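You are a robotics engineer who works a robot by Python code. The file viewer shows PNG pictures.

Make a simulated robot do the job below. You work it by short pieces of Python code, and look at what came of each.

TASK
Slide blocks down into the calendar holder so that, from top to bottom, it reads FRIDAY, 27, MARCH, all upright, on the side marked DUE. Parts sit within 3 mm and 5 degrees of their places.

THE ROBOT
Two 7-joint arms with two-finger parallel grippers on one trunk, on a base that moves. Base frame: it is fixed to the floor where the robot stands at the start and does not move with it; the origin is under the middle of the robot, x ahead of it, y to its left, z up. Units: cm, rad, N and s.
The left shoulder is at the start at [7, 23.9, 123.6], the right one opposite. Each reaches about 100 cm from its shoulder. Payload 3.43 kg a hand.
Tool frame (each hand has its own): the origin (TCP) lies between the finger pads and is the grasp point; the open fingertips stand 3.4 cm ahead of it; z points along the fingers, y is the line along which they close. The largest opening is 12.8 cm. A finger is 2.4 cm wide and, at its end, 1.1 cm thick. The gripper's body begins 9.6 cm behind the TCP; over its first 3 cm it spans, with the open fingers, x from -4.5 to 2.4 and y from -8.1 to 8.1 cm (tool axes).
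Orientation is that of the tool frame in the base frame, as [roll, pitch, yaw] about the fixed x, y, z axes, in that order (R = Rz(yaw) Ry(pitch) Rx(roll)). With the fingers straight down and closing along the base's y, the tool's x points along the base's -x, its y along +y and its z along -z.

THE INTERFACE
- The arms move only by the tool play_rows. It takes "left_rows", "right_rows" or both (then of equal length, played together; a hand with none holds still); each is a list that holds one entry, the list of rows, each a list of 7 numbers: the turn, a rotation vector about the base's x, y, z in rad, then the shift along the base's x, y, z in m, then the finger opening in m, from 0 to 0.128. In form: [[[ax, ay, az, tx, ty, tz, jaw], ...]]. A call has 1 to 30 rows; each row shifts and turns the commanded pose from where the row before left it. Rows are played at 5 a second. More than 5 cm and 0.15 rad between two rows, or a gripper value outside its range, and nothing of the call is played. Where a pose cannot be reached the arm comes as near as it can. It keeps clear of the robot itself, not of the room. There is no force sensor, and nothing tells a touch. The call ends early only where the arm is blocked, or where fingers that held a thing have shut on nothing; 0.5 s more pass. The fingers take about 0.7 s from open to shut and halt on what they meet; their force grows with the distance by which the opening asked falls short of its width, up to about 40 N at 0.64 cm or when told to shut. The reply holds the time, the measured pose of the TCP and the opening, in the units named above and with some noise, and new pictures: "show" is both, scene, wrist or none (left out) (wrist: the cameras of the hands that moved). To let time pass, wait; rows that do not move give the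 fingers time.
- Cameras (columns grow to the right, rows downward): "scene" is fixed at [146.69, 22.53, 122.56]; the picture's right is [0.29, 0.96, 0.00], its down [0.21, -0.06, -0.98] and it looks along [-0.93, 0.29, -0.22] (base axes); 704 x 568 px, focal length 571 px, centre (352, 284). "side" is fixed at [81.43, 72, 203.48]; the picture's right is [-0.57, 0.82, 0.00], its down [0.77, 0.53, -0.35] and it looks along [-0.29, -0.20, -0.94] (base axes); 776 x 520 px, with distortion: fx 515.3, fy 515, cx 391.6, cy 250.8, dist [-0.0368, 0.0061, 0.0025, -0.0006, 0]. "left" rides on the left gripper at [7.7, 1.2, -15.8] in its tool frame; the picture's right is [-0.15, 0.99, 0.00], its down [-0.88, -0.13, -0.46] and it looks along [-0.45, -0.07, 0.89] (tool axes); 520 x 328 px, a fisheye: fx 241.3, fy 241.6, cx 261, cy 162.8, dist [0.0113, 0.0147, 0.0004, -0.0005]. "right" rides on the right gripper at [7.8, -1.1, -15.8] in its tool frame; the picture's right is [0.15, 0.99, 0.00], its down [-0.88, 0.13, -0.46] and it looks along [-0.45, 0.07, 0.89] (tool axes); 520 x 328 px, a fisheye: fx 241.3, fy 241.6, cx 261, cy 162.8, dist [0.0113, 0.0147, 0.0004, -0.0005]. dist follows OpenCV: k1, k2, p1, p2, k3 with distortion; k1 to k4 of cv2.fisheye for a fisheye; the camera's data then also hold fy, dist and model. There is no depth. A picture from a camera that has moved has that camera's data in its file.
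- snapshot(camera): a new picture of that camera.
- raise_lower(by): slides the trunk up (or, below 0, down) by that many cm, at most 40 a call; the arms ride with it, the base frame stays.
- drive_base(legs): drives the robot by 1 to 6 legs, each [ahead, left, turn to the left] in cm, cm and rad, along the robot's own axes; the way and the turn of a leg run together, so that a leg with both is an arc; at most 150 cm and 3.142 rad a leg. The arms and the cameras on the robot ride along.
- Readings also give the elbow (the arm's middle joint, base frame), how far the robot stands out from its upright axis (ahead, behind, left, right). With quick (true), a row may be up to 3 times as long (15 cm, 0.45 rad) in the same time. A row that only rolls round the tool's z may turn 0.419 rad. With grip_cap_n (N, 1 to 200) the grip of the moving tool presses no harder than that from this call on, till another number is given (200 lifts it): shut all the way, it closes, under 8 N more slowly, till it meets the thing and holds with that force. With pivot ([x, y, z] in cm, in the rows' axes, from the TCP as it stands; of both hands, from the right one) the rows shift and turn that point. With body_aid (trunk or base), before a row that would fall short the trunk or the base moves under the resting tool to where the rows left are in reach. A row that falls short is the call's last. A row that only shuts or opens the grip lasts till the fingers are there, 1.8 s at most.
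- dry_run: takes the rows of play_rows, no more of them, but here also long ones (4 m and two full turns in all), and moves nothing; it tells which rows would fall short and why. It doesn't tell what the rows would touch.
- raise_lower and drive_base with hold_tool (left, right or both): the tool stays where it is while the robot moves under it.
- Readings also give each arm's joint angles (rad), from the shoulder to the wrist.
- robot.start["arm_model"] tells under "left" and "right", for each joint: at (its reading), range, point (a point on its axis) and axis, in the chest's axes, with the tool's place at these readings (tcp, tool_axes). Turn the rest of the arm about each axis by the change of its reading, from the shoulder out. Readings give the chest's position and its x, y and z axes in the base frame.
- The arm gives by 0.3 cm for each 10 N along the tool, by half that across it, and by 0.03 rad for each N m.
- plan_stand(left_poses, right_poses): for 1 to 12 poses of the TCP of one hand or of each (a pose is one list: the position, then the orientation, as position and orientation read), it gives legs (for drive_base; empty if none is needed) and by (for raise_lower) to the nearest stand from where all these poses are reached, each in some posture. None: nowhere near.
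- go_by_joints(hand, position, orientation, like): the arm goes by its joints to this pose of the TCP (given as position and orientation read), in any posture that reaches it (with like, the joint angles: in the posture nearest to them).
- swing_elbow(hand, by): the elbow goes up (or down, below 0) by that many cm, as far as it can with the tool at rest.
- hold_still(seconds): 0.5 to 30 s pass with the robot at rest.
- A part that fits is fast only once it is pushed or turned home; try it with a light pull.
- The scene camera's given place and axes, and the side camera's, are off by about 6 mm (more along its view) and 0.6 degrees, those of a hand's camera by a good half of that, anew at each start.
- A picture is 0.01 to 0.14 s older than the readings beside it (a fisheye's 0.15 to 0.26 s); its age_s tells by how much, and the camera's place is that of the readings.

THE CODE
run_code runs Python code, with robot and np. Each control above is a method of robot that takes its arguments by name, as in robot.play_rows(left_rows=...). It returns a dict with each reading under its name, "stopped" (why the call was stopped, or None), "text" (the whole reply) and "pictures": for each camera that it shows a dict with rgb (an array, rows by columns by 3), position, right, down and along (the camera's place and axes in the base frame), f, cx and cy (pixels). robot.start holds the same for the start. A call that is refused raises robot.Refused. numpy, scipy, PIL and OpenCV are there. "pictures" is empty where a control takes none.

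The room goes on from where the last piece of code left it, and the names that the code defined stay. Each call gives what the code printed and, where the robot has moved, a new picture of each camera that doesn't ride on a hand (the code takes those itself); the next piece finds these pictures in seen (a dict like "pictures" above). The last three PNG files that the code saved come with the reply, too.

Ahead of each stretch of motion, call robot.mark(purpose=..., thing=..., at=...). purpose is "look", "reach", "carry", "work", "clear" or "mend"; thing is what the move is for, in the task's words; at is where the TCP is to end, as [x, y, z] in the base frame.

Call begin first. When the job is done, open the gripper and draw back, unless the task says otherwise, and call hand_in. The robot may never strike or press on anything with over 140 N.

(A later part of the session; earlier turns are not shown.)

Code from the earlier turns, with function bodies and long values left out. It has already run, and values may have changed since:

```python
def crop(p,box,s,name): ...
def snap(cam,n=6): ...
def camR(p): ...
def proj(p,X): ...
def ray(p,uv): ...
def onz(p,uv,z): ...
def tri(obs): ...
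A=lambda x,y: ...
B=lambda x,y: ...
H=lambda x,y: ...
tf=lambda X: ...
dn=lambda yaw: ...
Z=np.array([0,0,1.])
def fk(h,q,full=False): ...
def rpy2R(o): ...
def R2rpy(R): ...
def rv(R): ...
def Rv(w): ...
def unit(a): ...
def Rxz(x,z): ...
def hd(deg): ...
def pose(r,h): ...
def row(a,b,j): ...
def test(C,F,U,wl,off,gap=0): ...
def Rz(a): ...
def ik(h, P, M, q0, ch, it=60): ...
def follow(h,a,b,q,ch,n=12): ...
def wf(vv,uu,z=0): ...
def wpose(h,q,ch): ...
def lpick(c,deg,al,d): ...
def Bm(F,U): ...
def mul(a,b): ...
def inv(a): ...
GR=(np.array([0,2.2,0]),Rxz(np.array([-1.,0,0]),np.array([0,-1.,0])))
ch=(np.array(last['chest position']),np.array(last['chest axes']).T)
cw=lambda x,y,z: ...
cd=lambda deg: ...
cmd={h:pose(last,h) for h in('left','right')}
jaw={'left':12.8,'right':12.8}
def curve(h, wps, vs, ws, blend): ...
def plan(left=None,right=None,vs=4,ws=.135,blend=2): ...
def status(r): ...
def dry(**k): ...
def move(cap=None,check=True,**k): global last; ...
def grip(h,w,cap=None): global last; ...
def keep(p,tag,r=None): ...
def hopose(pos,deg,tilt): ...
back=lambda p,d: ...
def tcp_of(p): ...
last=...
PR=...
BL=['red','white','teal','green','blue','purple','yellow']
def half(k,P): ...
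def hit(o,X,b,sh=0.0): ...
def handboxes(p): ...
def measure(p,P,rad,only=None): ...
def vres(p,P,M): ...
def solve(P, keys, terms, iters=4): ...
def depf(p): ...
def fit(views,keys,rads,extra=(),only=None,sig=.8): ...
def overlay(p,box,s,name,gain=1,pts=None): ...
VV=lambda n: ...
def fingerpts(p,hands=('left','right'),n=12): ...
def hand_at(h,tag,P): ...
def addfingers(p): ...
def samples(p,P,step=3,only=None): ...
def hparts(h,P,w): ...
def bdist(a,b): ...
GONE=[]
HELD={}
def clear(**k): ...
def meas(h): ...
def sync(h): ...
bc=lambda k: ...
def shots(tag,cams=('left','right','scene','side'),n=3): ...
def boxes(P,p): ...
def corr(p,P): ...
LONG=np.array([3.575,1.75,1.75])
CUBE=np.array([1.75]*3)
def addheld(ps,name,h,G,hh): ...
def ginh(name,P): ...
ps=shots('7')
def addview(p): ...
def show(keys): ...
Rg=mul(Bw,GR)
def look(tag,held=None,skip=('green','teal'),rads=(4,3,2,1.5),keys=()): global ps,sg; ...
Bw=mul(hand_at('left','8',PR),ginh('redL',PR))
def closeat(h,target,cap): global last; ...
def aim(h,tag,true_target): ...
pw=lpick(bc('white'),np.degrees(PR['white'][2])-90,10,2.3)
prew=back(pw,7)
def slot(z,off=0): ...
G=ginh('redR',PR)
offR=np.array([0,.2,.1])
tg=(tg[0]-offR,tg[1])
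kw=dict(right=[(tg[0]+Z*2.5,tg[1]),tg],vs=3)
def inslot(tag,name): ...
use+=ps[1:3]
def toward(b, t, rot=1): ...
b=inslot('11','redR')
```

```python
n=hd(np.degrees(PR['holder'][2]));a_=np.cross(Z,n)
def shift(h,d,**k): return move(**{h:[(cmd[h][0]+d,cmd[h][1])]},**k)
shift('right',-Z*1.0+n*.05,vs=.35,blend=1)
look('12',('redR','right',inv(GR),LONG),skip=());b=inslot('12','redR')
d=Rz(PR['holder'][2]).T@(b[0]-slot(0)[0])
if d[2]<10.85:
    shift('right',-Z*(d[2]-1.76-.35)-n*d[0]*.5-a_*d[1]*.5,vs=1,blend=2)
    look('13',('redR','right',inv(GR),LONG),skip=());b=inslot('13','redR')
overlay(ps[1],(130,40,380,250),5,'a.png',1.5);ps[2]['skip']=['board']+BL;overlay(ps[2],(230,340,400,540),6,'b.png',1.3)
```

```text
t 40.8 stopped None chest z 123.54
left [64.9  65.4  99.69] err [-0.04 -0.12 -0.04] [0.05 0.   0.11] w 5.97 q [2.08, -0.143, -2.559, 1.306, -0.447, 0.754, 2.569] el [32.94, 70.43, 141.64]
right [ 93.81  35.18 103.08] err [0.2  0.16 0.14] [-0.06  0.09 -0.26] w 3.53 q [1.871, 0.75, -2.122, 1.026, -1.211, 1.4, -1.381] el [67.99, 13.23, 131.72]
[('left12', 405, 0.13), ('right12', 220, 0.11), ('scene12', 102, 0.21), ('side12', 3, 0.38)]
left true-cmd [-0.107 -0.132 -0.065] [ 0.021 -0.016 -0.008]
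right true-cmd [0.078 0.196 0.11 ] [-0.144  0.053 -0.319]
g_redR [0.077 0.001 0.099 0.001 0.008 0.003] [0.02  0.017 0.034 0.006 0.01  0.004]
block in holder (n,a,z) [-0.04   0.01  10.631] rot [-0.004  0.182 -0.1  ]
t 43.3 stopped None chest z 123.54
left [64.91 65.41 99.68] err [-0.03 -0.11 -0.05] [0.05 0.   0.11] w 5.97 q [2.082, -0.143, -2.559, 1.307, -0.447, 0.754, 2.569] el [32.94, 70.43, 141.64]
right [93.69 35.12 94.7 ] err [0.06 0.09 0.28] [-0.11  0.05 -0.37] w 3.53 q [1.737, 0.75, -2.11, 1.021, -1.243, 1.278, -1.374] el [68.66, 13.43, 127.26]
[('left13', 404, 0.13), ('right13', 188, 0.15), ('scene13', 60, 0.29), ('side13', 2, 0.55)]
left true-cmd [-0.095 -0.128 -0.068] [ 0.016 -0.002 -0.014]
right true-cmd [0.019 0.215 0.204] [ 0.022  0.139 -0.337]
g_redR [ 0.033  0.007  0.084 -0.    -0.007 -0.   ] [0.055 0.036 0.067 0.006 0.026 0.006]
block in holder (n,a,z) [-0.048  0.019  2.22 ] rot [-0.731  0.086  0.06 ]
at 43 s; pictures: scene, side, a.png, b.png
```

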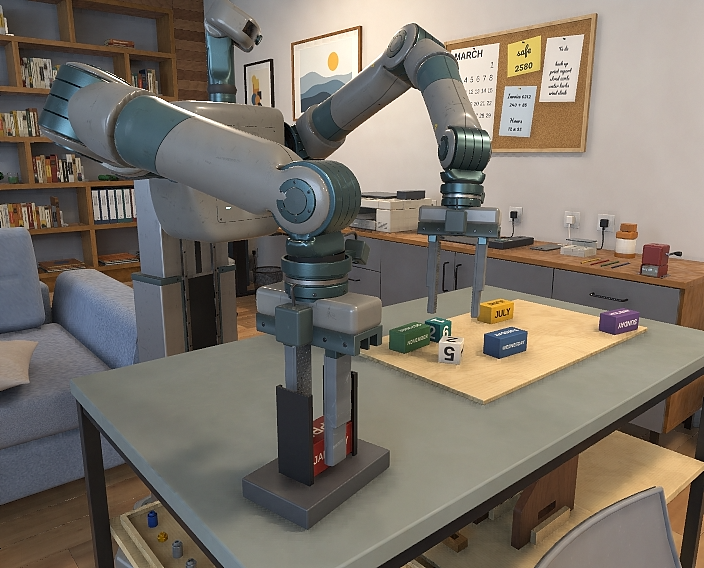

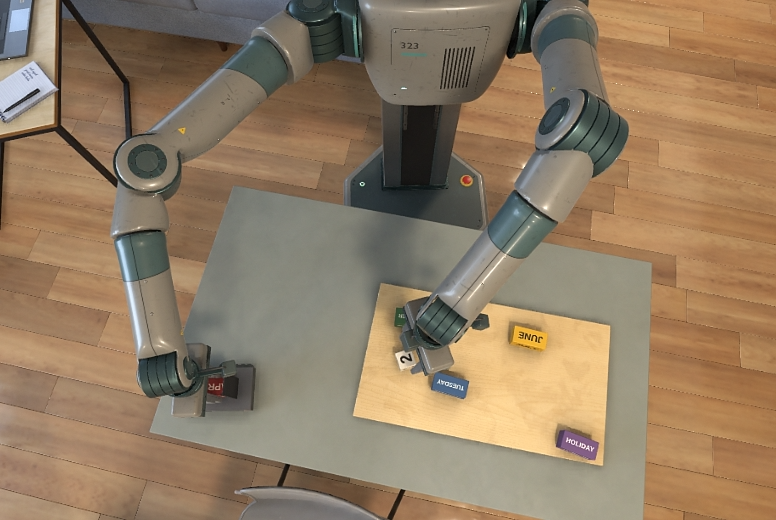

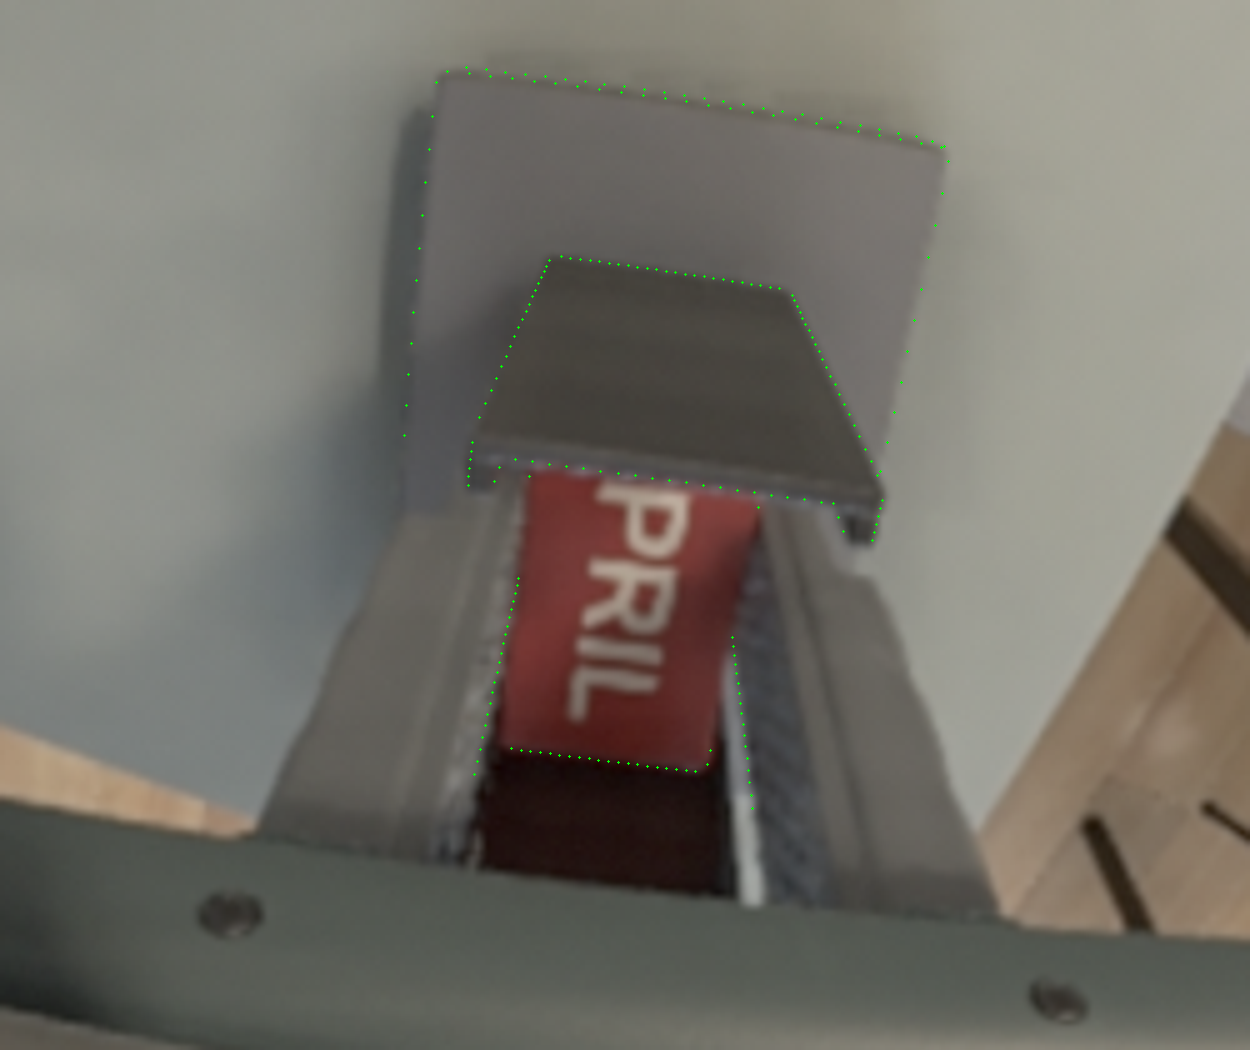

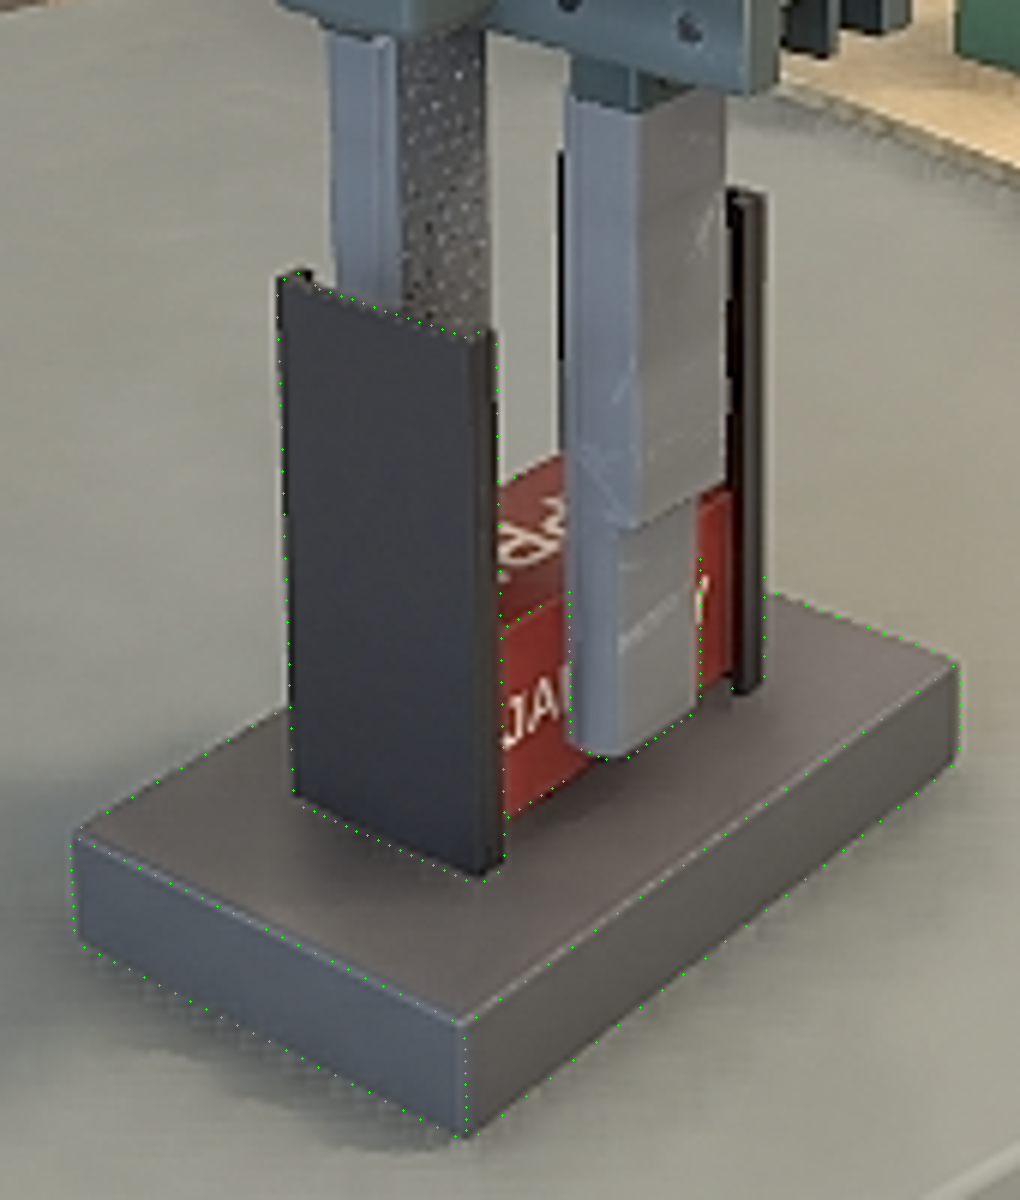

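```python
shift('right',-Z*.5+n*.03,vs=.3,blend=1)
look('14',('redR','right',inv(GR),LONG),skip=());b=inslot('14','redR');CMDRED=cmd['right']
GRw=(GR[0]+[.18,0,0],GR[1])
pw=lpick(bc('white'),np.degrees(PR['white'][2])-90,10,2.3);Bwh=(bc('white'),Bm(Z,hd(np.degrees(PR['white'][2])-90)));GLw=mul(inv(pw),Bwh)
for hb in(hopose(cw(66,-27,106),-78,45),hopose(cw(68,-25,105),-75,40),hopose(cw(66,-24,106),-70,35)):
    print(dry(left=[pw,(pw[0]+Z*6,pw[1]),mul(hb,inv(GLw))]))
    q=np.array(last['left_joint angles']);r=follow('left',cmd['left'],pw,q,ch);print(r[0]);r=follow('left',pw,mul(hb,inv(GLw)),r[0],ch);print(r)
    print(follow('right',cmd['right'],back(mul(hb,GRw),7),np.array(last['right_joint angles']),ch))
ps[2]['skip']=['board']+BL;overlay(ps[2],(270,400,380,500),9,'b.png',1.3)
```

```text
t 44.1 stopped None chest z 123.55
left [64.87 65.39 99.72] err [-0.07 -0.13 -0.01] [0.05 0.   0.11] w 5.97 q [2.082, -0.143, -2.559, 1.307, -0.447, 0.754, 2.569] el [32.94, 70.43, 141.64]
right [93.6  35.32 94.34] err [-0.06  0.27  0.42] [ 0.17  0.25 -0.43] w 3.53 q [1.728, 0.75, -2.108, 1.014, -1.241, 1.274, -1.377] el [68.64, 13.46, 127.28]
[('left14', 407, 0.14), ('right14', 190, 0.15), ('scene14', 62, 0.25), ('side14', 3, 0.32)]
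left true-cmd [-0.095 -0.132 -0.058] [ 0.03  -0.037 -0.014]
right true-cmd [-0.018  0.166  0.368] [ 0.025  0.094 -0.298]
g_redR [ 0.033  0.007  0.087  0.    -0.009 -0.   ] [0.057 0.035 0.059 0.006 0.023 0.006]
block in holder (n,a,z) [-0.077 -0.     1.881] rot [-0.835  0.056  0.097]
(12, 'every row is in reach')
[ 1.854 -0.089 -2.372  1.204 -0.827  0.813  2.769]
(array([ 1.838,  0.033, -2.069,  1.417, -0.717,  0.221,  2.595]), np.float64(0.7918039471448667), np.float64(4.338412365044571e-05), np.float64(0.21924048060910017), np.float64(0.22114278982473606))
(array([ 1.787,  0.839, -1.841,  1.081, -0.606,  1.543, -0.011]), np.float64(1.769427437587253), np.float64(6.606220168050313e-05), np.float64(0.33053465355341705), np.float64(1.352810380501109))
(12, 'every row is in reach')
[ 1.854 -0.089 -2.372  1.204 -0.827  0.813  2.769]
(array([ 1.776,  0.097, -2.057,  1.443, -0.726,  0.122,  2.547]), np.float64(0.9267236414515367), np.float64(4.309432551742013e-05), np.float64(0.2169737933679654), np.float64(0.12160981573968156))
(array([ 1.789,  0.737, -1.845,  1.012, -0.668,  1.561, -0.022]), np.float64(1.6876251677667284), np.float64(7.054925409361986e-05), np.float64(0.3475719905843533), np.float64(1.346490733573734))
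(13, 'every row is in reach')
[ 1.854 -0.089 -2.372  1.204 -0.827  0.813  2.769]
(array([ 1.869,  0.099, -2.19 ,  1.624, -0.611, -0.171,  2.556]), np.float64(1.2762826390056126), np.float64(0.0001308027898266233), np.float64(0.1593411193616019), np.float64(0.036615452560634275))
(array([ 1.853,  0.73 , -1.87 ,  1.116, -0.724,  1.564,  0.001]), np.float64(1.6227349708244623), np.float64(7.786263069932729e-05), np.float64(0.37944019945818575), np.float64(1.3394109994268415))
at 44 s; pictures: scene, side, b.png
```

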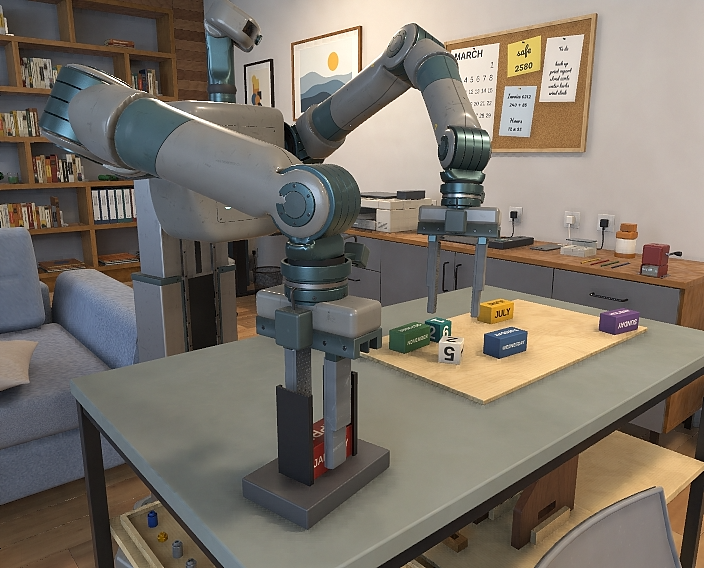

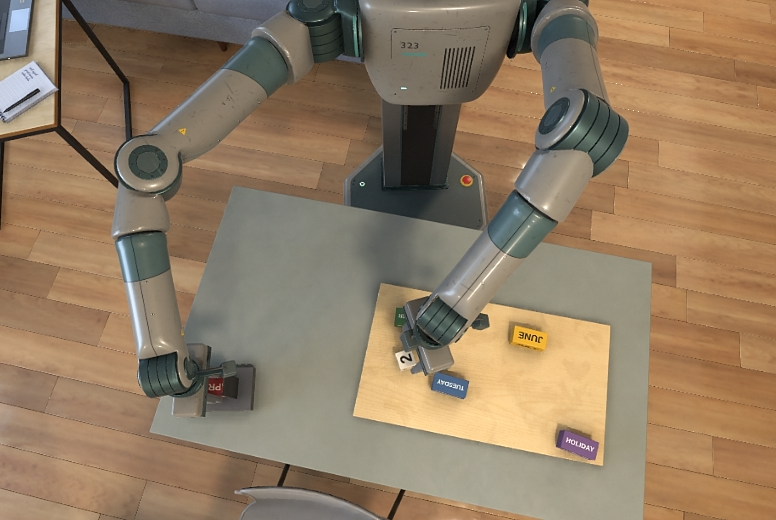

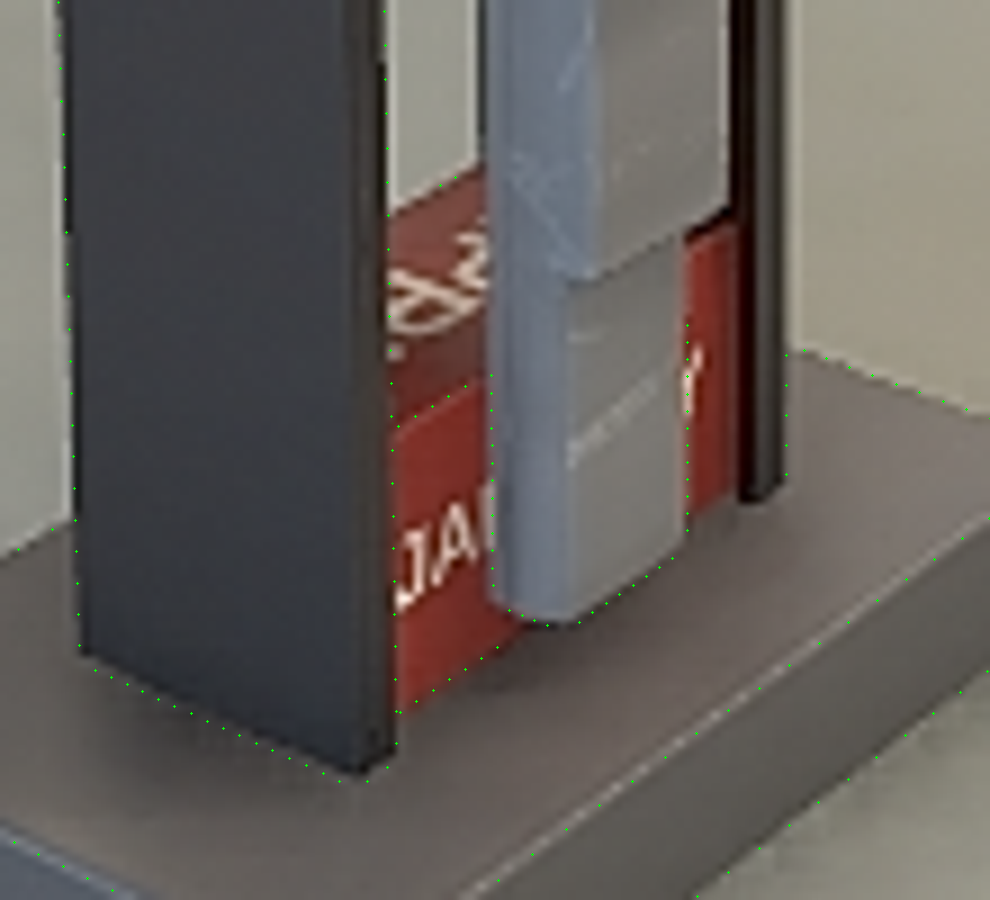

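```python
HBw=hopose(cw(66,-27,105),-78,50);Rs=back(mul(HBw,GRw),8.5)
robot.mark(purpose='clear',thing='MARCH block',at=Rs[0].tolist())
grip('right',6.0);del HELD['right']
kw=dict(right=[(cmd['right'][0]+Z*12,cmd['right'][1]),(Rs[0]-offR,Rs[1])],vs=3)
c=clear(**kw);print(c)
move(**kw)
PLACED={'pred':(0,1.86,LONG)}
def addplaced(ps):
    for k,(off,z,hh) in PLACED.items():
        PR.setdefault('s_'+k,np.array([0.,off,z,0]))
        def f(P,p,k=k,hh=hh):
            H=P['holder'];R=Rz(H[2]);e=P['s_'+k];return (np.array([H[0],H[1],H[3]])+R@e[:3],Rz(e[3])@Bm(-R[:,0],Z),hh)
        for p in ps:p['extra'][k]=f
_shots=shots
def shots(tag,**k):
    ps=_shots(tag,**k);addplaced(ps);return ps
look('15',skip=())
pw=lpick(bc('white'),np.degrees(PR['white'][2])-90,10,2.3);t=aim('left','15',pw)
robot.mark(purpose='reach',thing='digit block 2',at=pw[0].tolist())
print(clear(left=[t],vs=1.5))
move(left=[t],vs=1.5)
look('16',skip=())
print(mul(inv(hand_at('left','16',PR)),Bwh))
overlay(ps[0],(0,0,520,328),2.8,'a.png');overlay(ps[1],(100,0,520,260),3.4,'b.png');ps[2]['skip']=[];overlay(ps[2],(230,280,520,540),4.5,'c.png',1.2)
```

```text
t 44.9 stopped None chest z 123.54
left [64.9  65.4  99.67] err [-0.04 -0.12 -0.06] [0.05 0.   0.11] w 5.97 q [2.08, -0.143, -2.559, 1.306, -0.447, 0.754, 2.567] el [32.94, 70.43, 141.64]
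right [93.77 35.2  94.2 ] err [0.11 0.15 0.28] [ 0.1   0.35 -0.43] w 6.03 q [1.726, 0.75, -2.108, 1.018, -1.241, 1.272, -1.375] el [68.64, 13.46, 127.28]
(18, [(('Rtip', 'hbase'), (1.15, 0)), (('Rtip', 'lip-11'), (2.06, 0)), (('Rfing', 'lip-11'), (2.09, 1)), (('Rtip', 'lip-1-1'), (2.16, 0)), (('Rfing', 'lip-1-1'), (2.18, 0)), (('Rfing', 'lip11'), (2.32, 0)), (('Rtip', 'lip11'), (2.35, 0)), (('Rfing', 'lip1-1'), (2.49, 0)), (('Rtip', 'wall-1'), (2.49, 3))])
t 48.9 stopped None chest z 123.57
left [64.92 65.43 99.65] err [-0.02 -0.09 -0.08] [0.05 0.   0.11] w 5.97 q [2.079, -0.141, -2.56, 1.304, -0.447, 0.754, 2.567] el [32.75, 70.61, 142.03]
right [ 81.33  43.13 111.98] err [0.08 0.09 0.2 ] [-0.26  0.22  0.03] w 6.03 q [1.819, 0.827, -1.977, 1.009, -0.443, 1.567, -0.12] el [68.03, 9.89, 130.0]
[('left15', 407, 0.13), ('right15', 213, 0.27), ('scene15', 101, 0.29), ('side15', 45, 0.27)]
left true-cmd [-0.111 -0.128 -0.081] [ 0.011 -0.004 -0.023]
right true-cmd [-0.169 -0.005 -0.003] [-0.512  0.11   0.114]
(7, [(('Ltip', 'board'), (0.54, 6)), (('Ltip', 'white'), (1.08, 6)), (('Lfing', 'white'), (1.14, 6)), (('Ltip', 'table'), (1.28, 6)), (('Lfing', 'green'), (2.65, 6)), (('Lfing', 'blue'), (2.84, 6))])
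t 50.6 stopped None chest z 123.59
left [65.94 65.03 92.78] err [-0.06  0.12 -0.16] [ 0.06  0.   -0.03] w 5.97 q [1.909, -0.119, -2.47, 1.237, -0.691, 0.747, 2.702] el [34.46, 72.6, 135.43]
right [ 81.32  43.1  111.98] err [0.07 0.06 0.2 ] [-0.06  0.28  0.15] w 6.03 q [1.819, 0.829, -1.977, 1.011, -0.443, 1.567, -0.122] el [68.03, 9.89, 130.0]
[('left16', 485, 0.15), ('right16', 380, 0.16), ('scene16', 105, 0.25), ('side16', 55, 0.18)]
left true-cmd [-0.105  0.029  0.046] [-0.069 -0.059 -0.13 ]
right true-cmd [0.087 0.136 0.086] [-0.133  0.19   0.117]
(array([-0.063, -0.126,  2.441]), array([[-0.002, -0.985, -0.175],
       [-1.   ,  0.002, -0.001],
       [ 0.001,  0.175, -0.985]]))
at 51 s; pictures: scene, side, a.png, b.png, c.png
```

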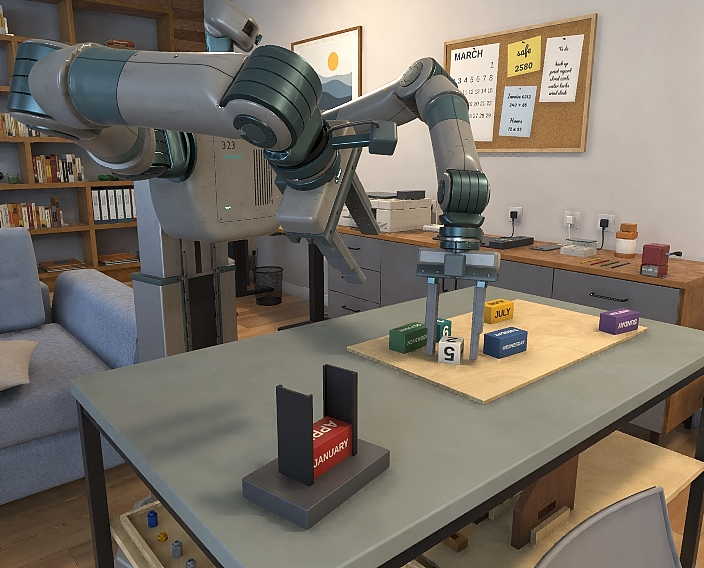

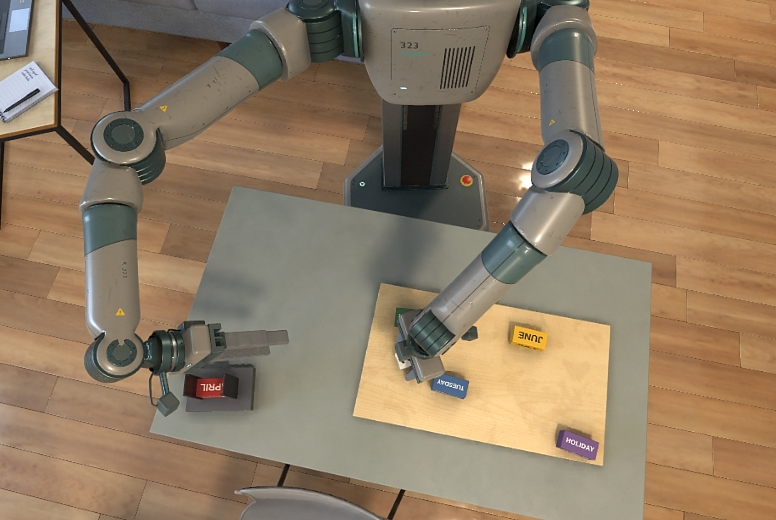

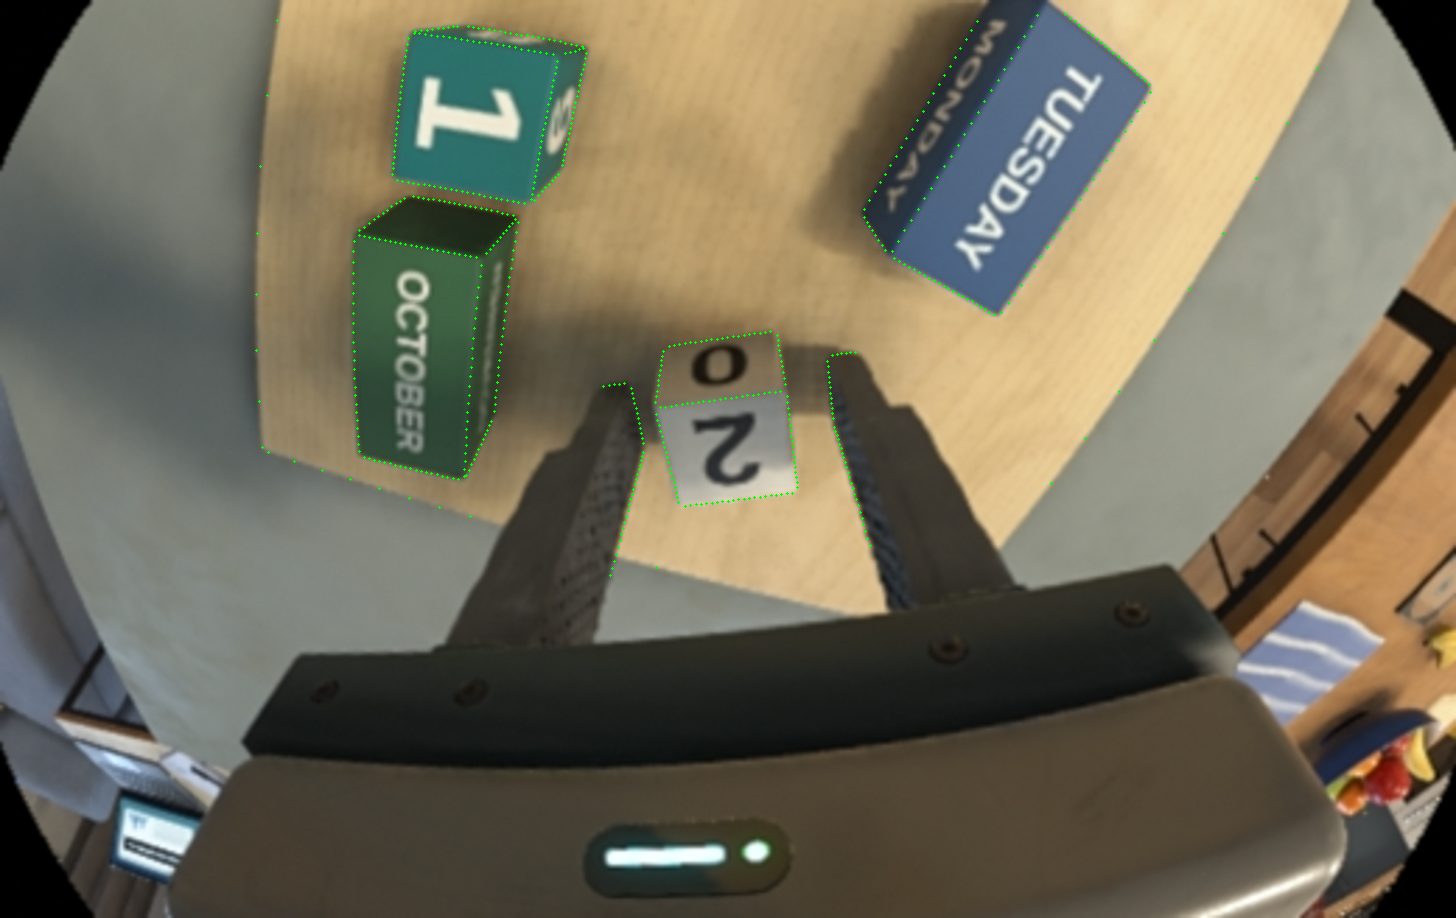

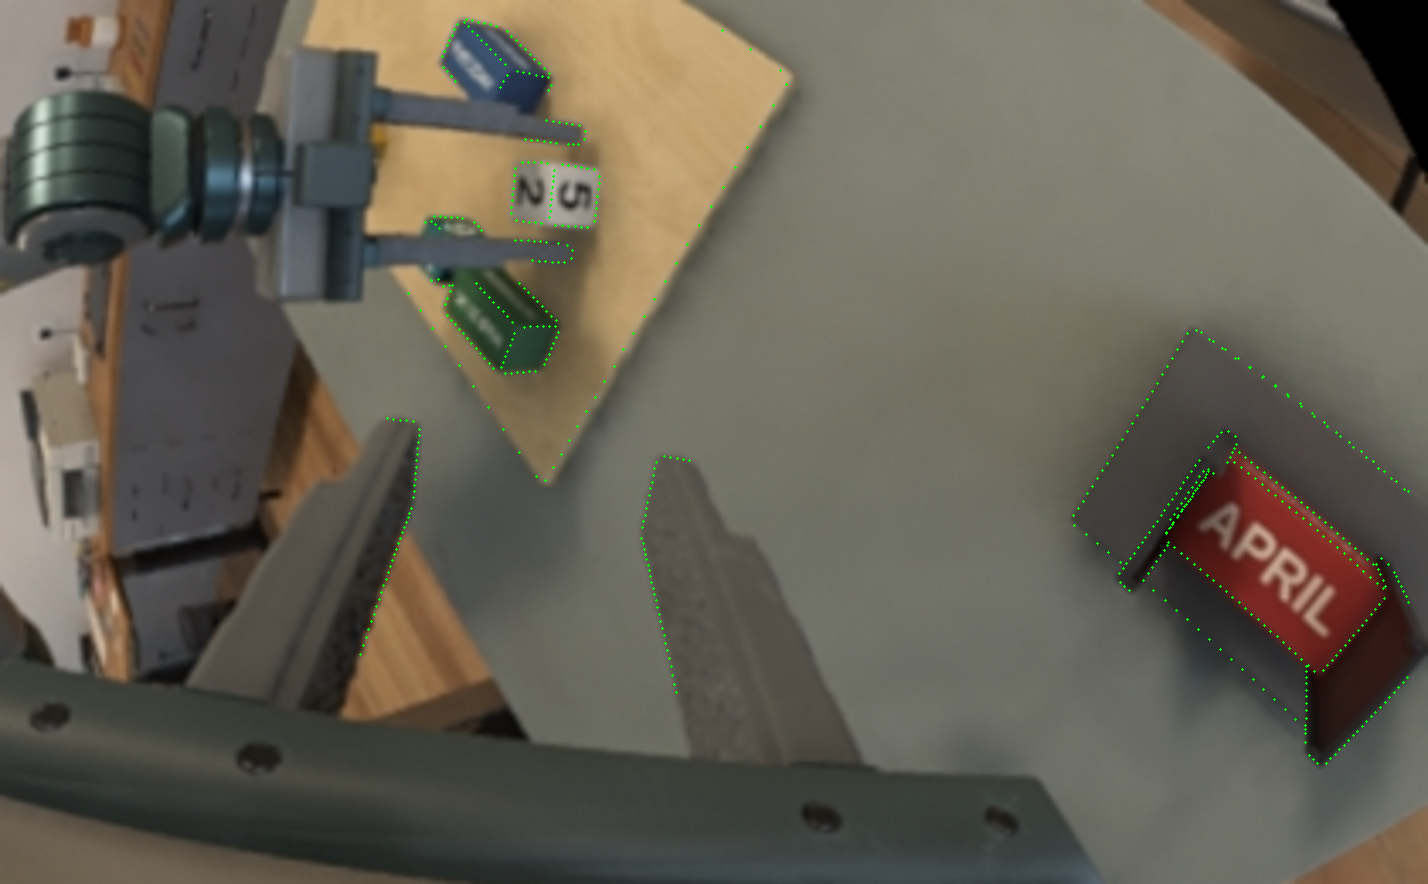

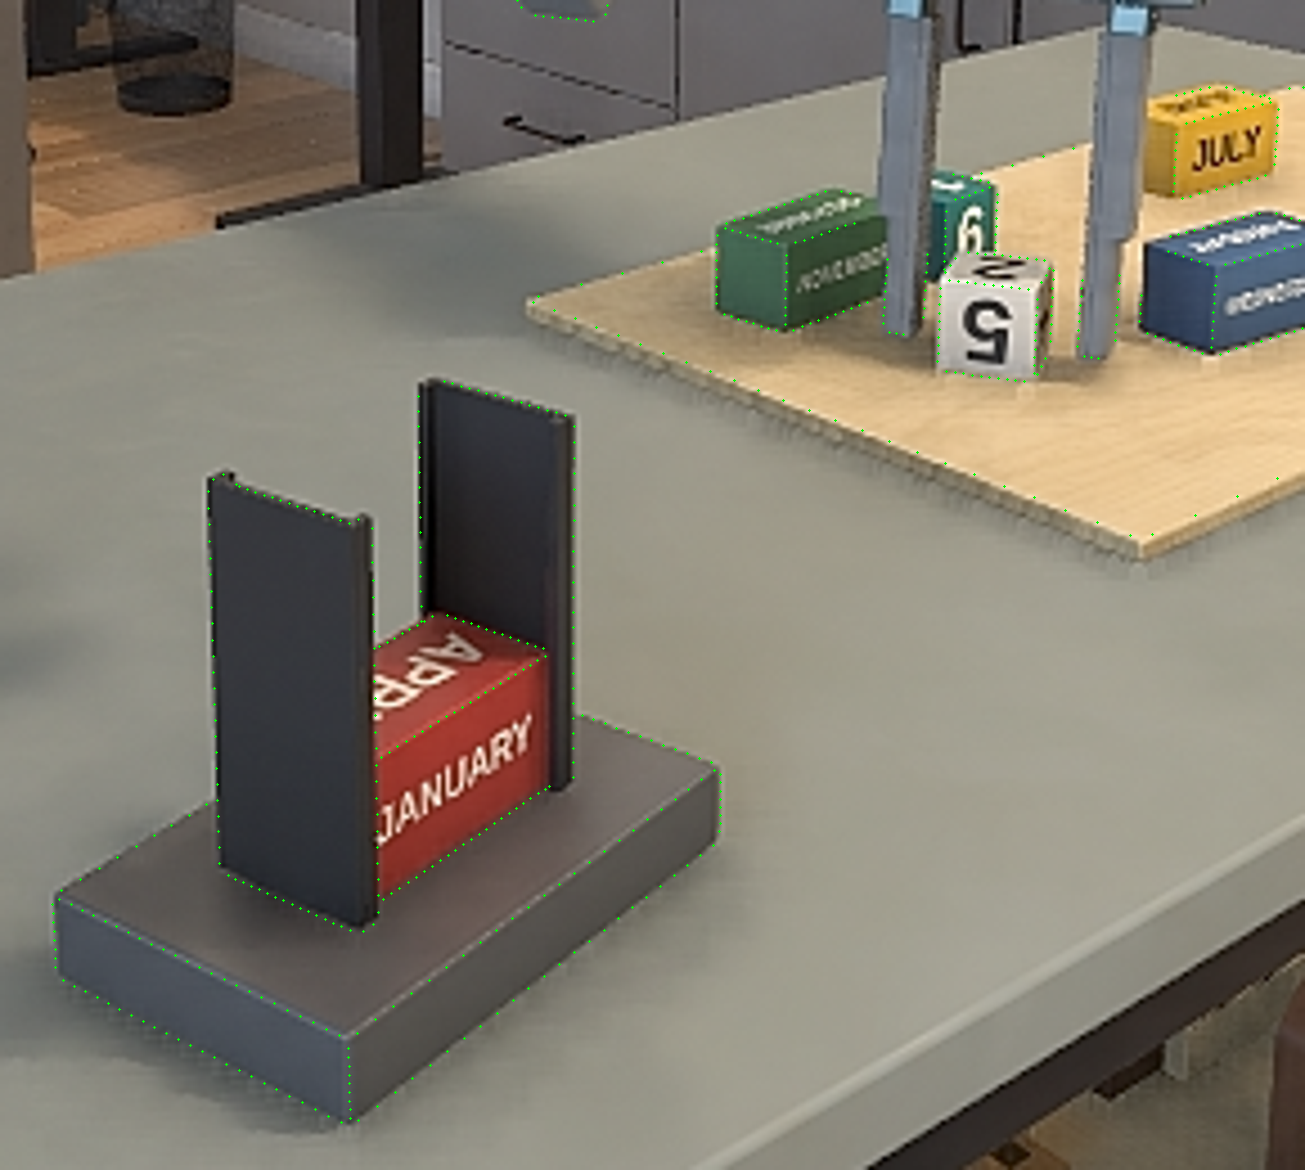

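```python
use+=[ps[0],ps[1],ps[2]]
GLw=(mul(inv(hand_at('left','16',PR)),Bwh)[0]*[1,0,1],mul(inv(pw),Bwh)[1])
grip('left',0,20);assert 3.2<last['left_width']<3.7
GONE.append('white');HELD['left']=(GLw,CUBE,last['left_width'])
Lh=mul(HBw,inv(GLw));kw=dict(left=[(cmd['left'][0]+Z*6,cmd['left'][1]),Lh],vs=3,ws=.12)
print(clear(**kw))
robot.mark(purpose='carry',thing='digit block 2',at=Lh[0].tolist())
move(**kw)
look('17',('whL','left',GLw,CUBE),rads=(5,4,3,2,1.5))
Bw=mul(hand_at('left','17',PR),ginh('whL',PR));rel=mul(inv(hand_at('right','17',PR)),Bw);print(rel[0],np.degrees(rv(rel[1]@GR[1])))
overlay(ps[0],(0,0,520,328),2.8,'a.png');overlay(ps[1],(100,0,520,260),3.4,'b.png');overlay(ps[2],(300,200,520,360),6,'c.png')
```

```text
t 52.0 stopped None chest z 123.59
left [65.94 65.   92.81] err [-0.06  0.09 -0.13] [-0.18 -0.11 -0.11] w 3.53 q [1.909, -0.117, -2.468, 1.239, -0.689, 0.744, 2.7] el [34.71, 72.74, 135.07]
right [ 81.31  43.09 111.99] err [0.06 0.05 0.21] [-0.06  0.28  0.15] w 6.03 q [1.819, 0.829, -1.977, 1.009, -0.443, 1.567, -0.122] el [68.03, 9.89, 130.0]
(11, [(('Lload', 'board'), (0.62, 0)), (('Ltip', 'board'), (1.21, 0)), (('Lload', 'table'), (1.36, 0)), (('Ltip', 'table'), (1.95, 0))])
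t 54.6 stopped None chest z 123.59
left [ 73.77  49.94 106.53] err [-0.03 -0.14  0.01] [0.05 0.09 0.02] w 3.53 q [1.904, -0.009, -2.14, 1.41, -0.635, 0.26, 2.587] el [32.58, 75.87, 135.96]
right [ 81.32  43.1  111.98] err [0.07 0.06 0.2 ] [-0.06  0.28  0.15] w 6.03 q [1.819, 0.829, -1.977, 1.009, -0.443, 1.567, -0.122] el [68.03, 9.89, 130.0]
[('left17', 205, 0.21), ('right17', 395, 0.15), ('scene17', 136, 0.27), ('side17', 90, 0.21)]
left true-cmd [-0.048 -0.025 -0.216] [ 0.227  0.264 -0.031]
right true-cmd [0.084 0.175 0.074] [-0.117  0.17   0.082]
g_whL [ 0.016  0.001 -0.248  0.    -0.006 -0.001] [0.026 0.018 0.036 0.005 0.012 0.005]
[ 0.13  -0.147 10.971] [-0.017  0.182 -0.068]
at 55 s; pictures: scene, side, a.png, b.png, c.png
```

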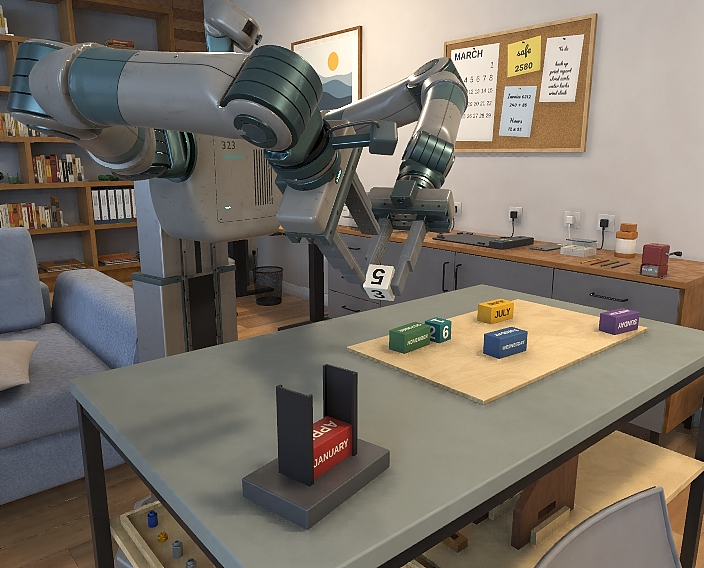

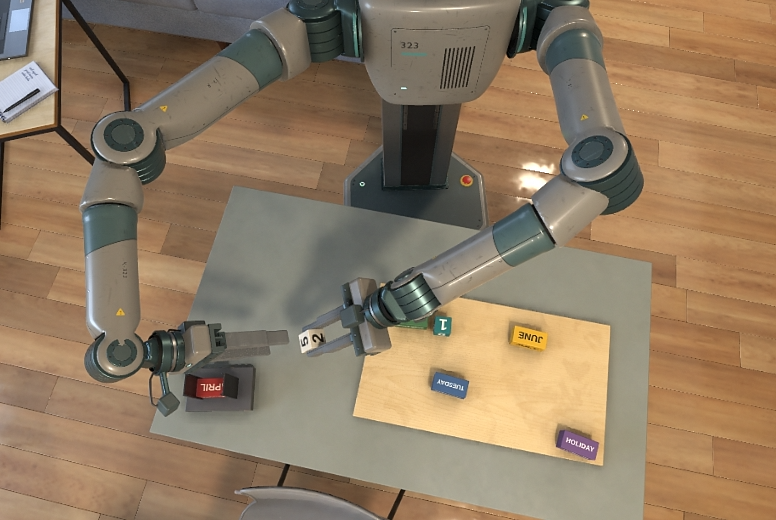

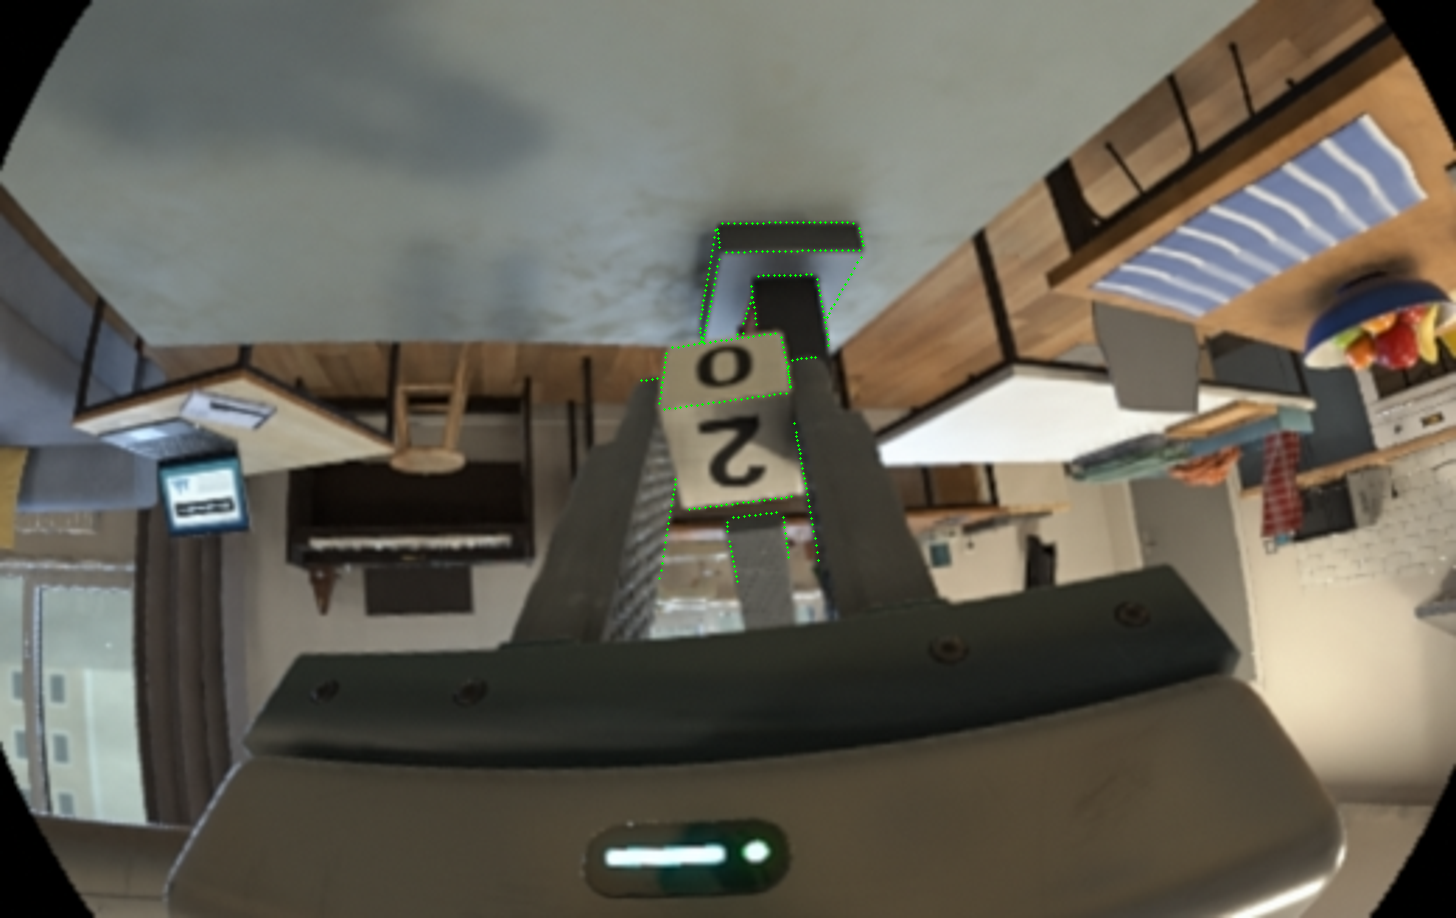

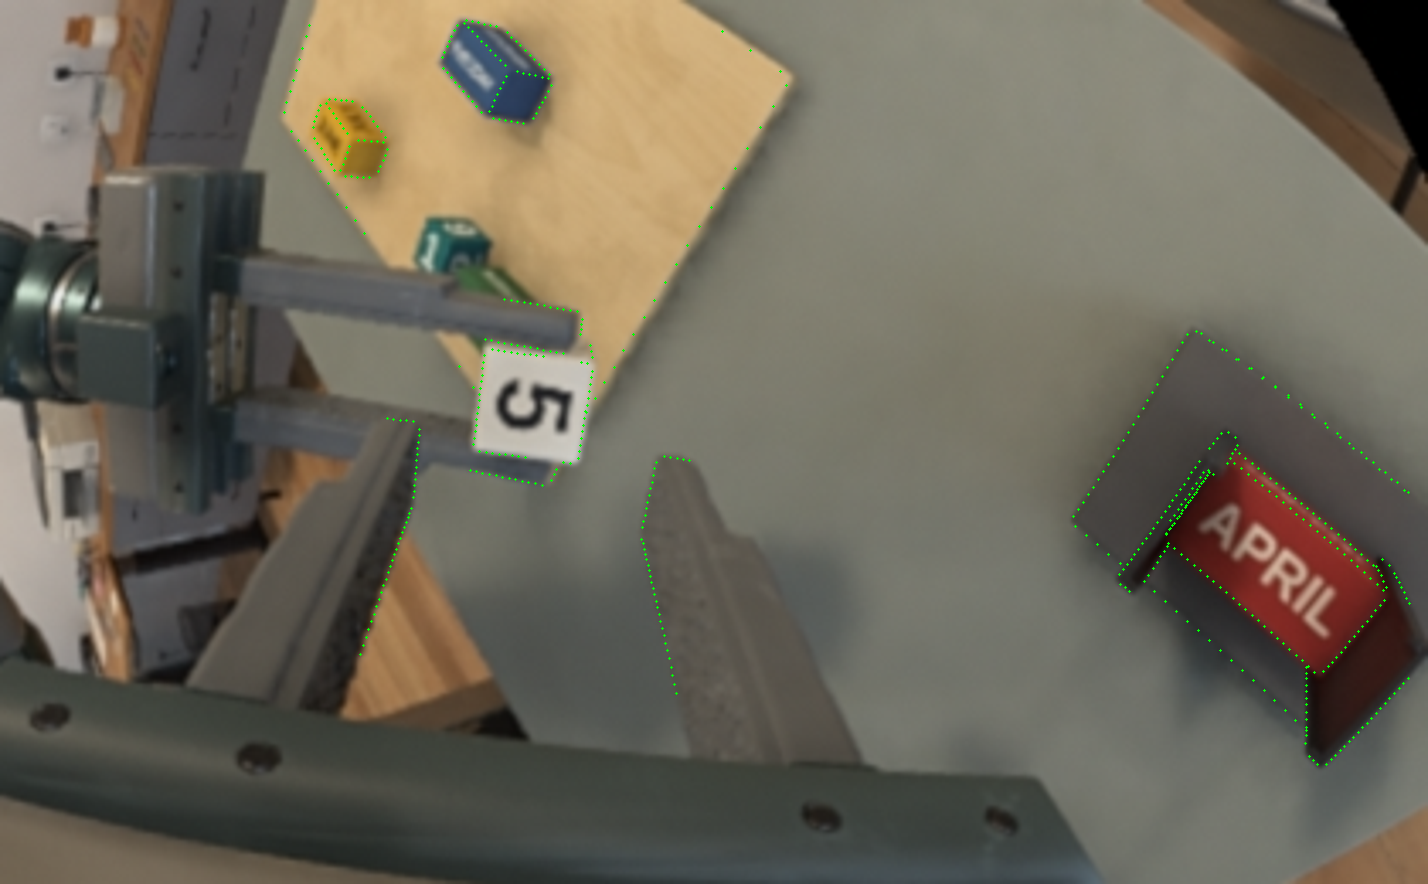

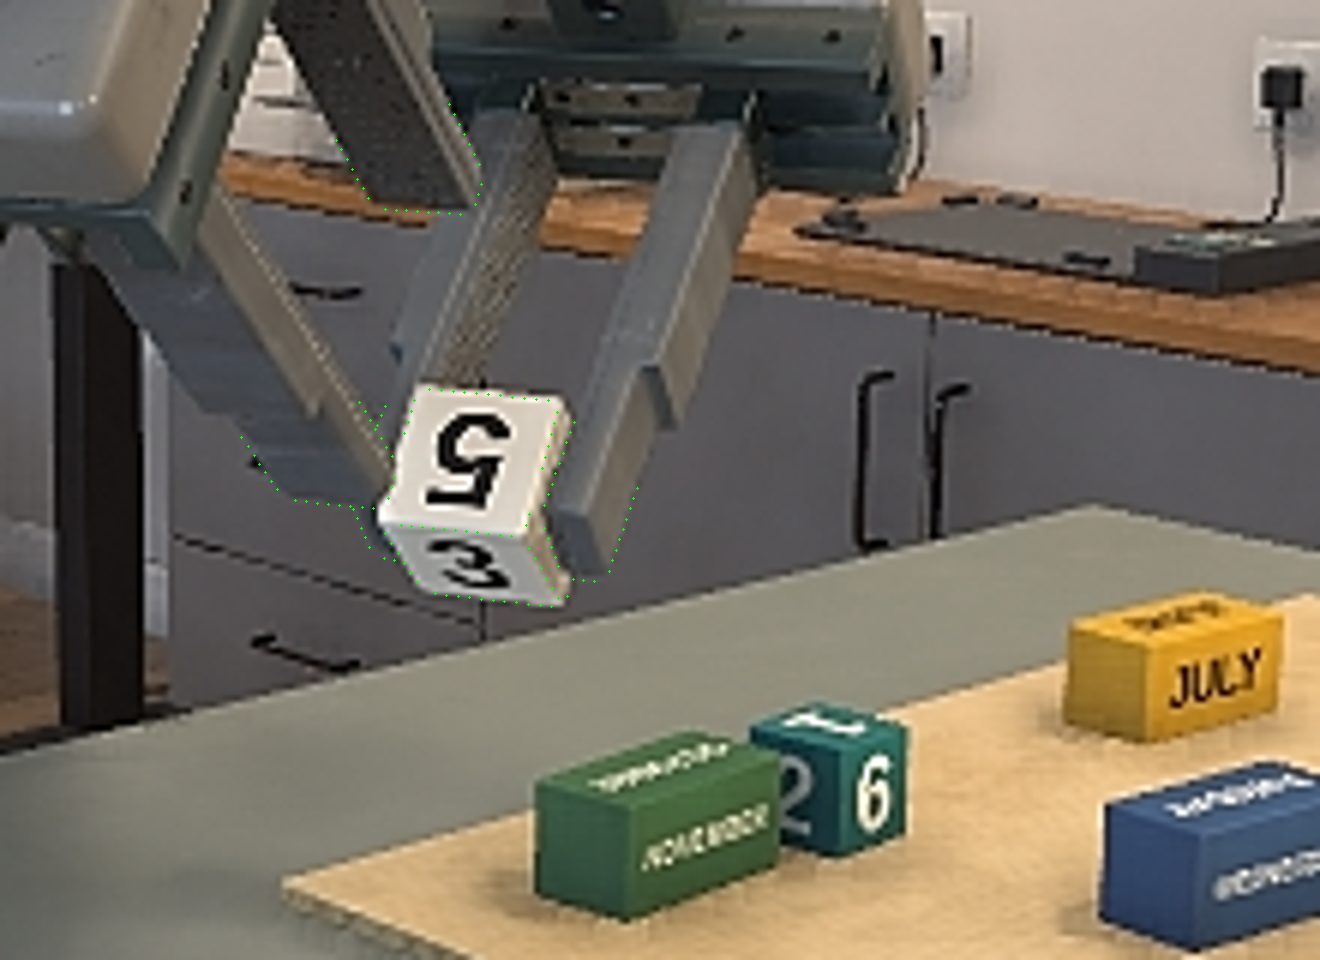

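```python
use+=ps
Rg=mul(Bw,GRw);robot.mark(purpose='reach',thing='digit block 2',at=Rg[0].tolist())
move(right=[aim('right','17',back(Rg,3))],vs=2,blend=1.5)
def relR(tag,name):
    Bw=mul(hand_at('left',tag,PR),ginh(name,PR));rel=mul(inv(hand_at('right',tag,PR)),Bw);print('rel',rel[0],np.degrees(rv(rel[1]@GR[1])));return Bw,rel
look('18',('whL','left',GLw,CUBE));Bw,rel=relR('18','whL')
assert abs(rel[0][0]-.18)<.3 and abs(rel[0][1])<.5
move(right=[aim('right','18',mul(Bw,GRw))],vs=1,blend=1.5)
look('19',('whL','left',GLw,CUBE));Bw,rel=relR('19','whL')
overlay(ps[0],(140,60,400,260),5,'a.png',1.3);overlay(ps[1],(100,0,520,260),3.4,'b.png')
```

```text
t 56.1 stopped None chest z 123.59
left [ 73.75  49.96 106.53] err [-0.05 -0.12  0.01] [0.24 0.07 0.09] w 3.53 q [1.904, -0.01, -2.142, 1.41, -0.635, 0.26, 2.588] el [32.39, 75.85, 136.09]
right [ 77.89  46.25 108.46] err [0.08 0.27 0.27] [-0.18  0.4   0.13] w 6.03 q [1.782, 0.841, -1.969, 1.168, -0.463, 1.414, -0.08] el [68.21, 9.67, 128.71]
[('left18', 199, 0.17), ('right18', 358, 0.14), ('scene18', 120, 0.27), ('side18', 46, 0.3)]
left true-cmd [ 0.067 -0.019 -0.154] [0.288 0.092 0.04 ]
right true-cmd [0.148 0.201 0.169] [-0.297  0.355  0.205]
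g_whL [ 0.01   0.008 -0.199  0.     0.002 -0.001] [0.025 0.017 0.033 0.005 0.012 0.005]
rel [0.234 0.106 5.162] [ 0.346  0.304 -0.29 ]
t 57.5 stopped None chest z 123.7
left [ 73.72  49.9  106.5 ] err [-0.08 -0.18 -0.02] [0.24 0.07 0.09] w 3.53 q [1.904, -0.01, -2.143, 1.412, -0.635, 0.257, 2.588] el [32.3, 76.04, 135.87]
right [ 76.15  47.71 106.47] err [-0.04  0.26  0.28] [-0.35  0.4  -0.28] w 6.03 q [1.772, 0.843, -1.997, 1.244, -0.45, 1.318, -0.08] el [68.27, 9.51, 128.51]
[('left19', 190, 0.17), ('right19', 347, 0.13), ('scene19', 109, 0.22), ('side19', 36, 0.25)]
left true-cmd [-0.009 -0.035 -0.132] [0.299 0.092 0.065]
right true-cmd [0.116 0.113 0.322] [-0.288  0.225 -0.169]
g_whL [ 0.025  0.012 -0.172  0.     0.005 -0.001] [0.027 0.017 0.033 0.005 0.011 0.005]
rel [0.196 0.075 2.357] [ 0.253 -0.394 -0.173]
at 57 s; pictures: scene, side, a.png, b.png
```

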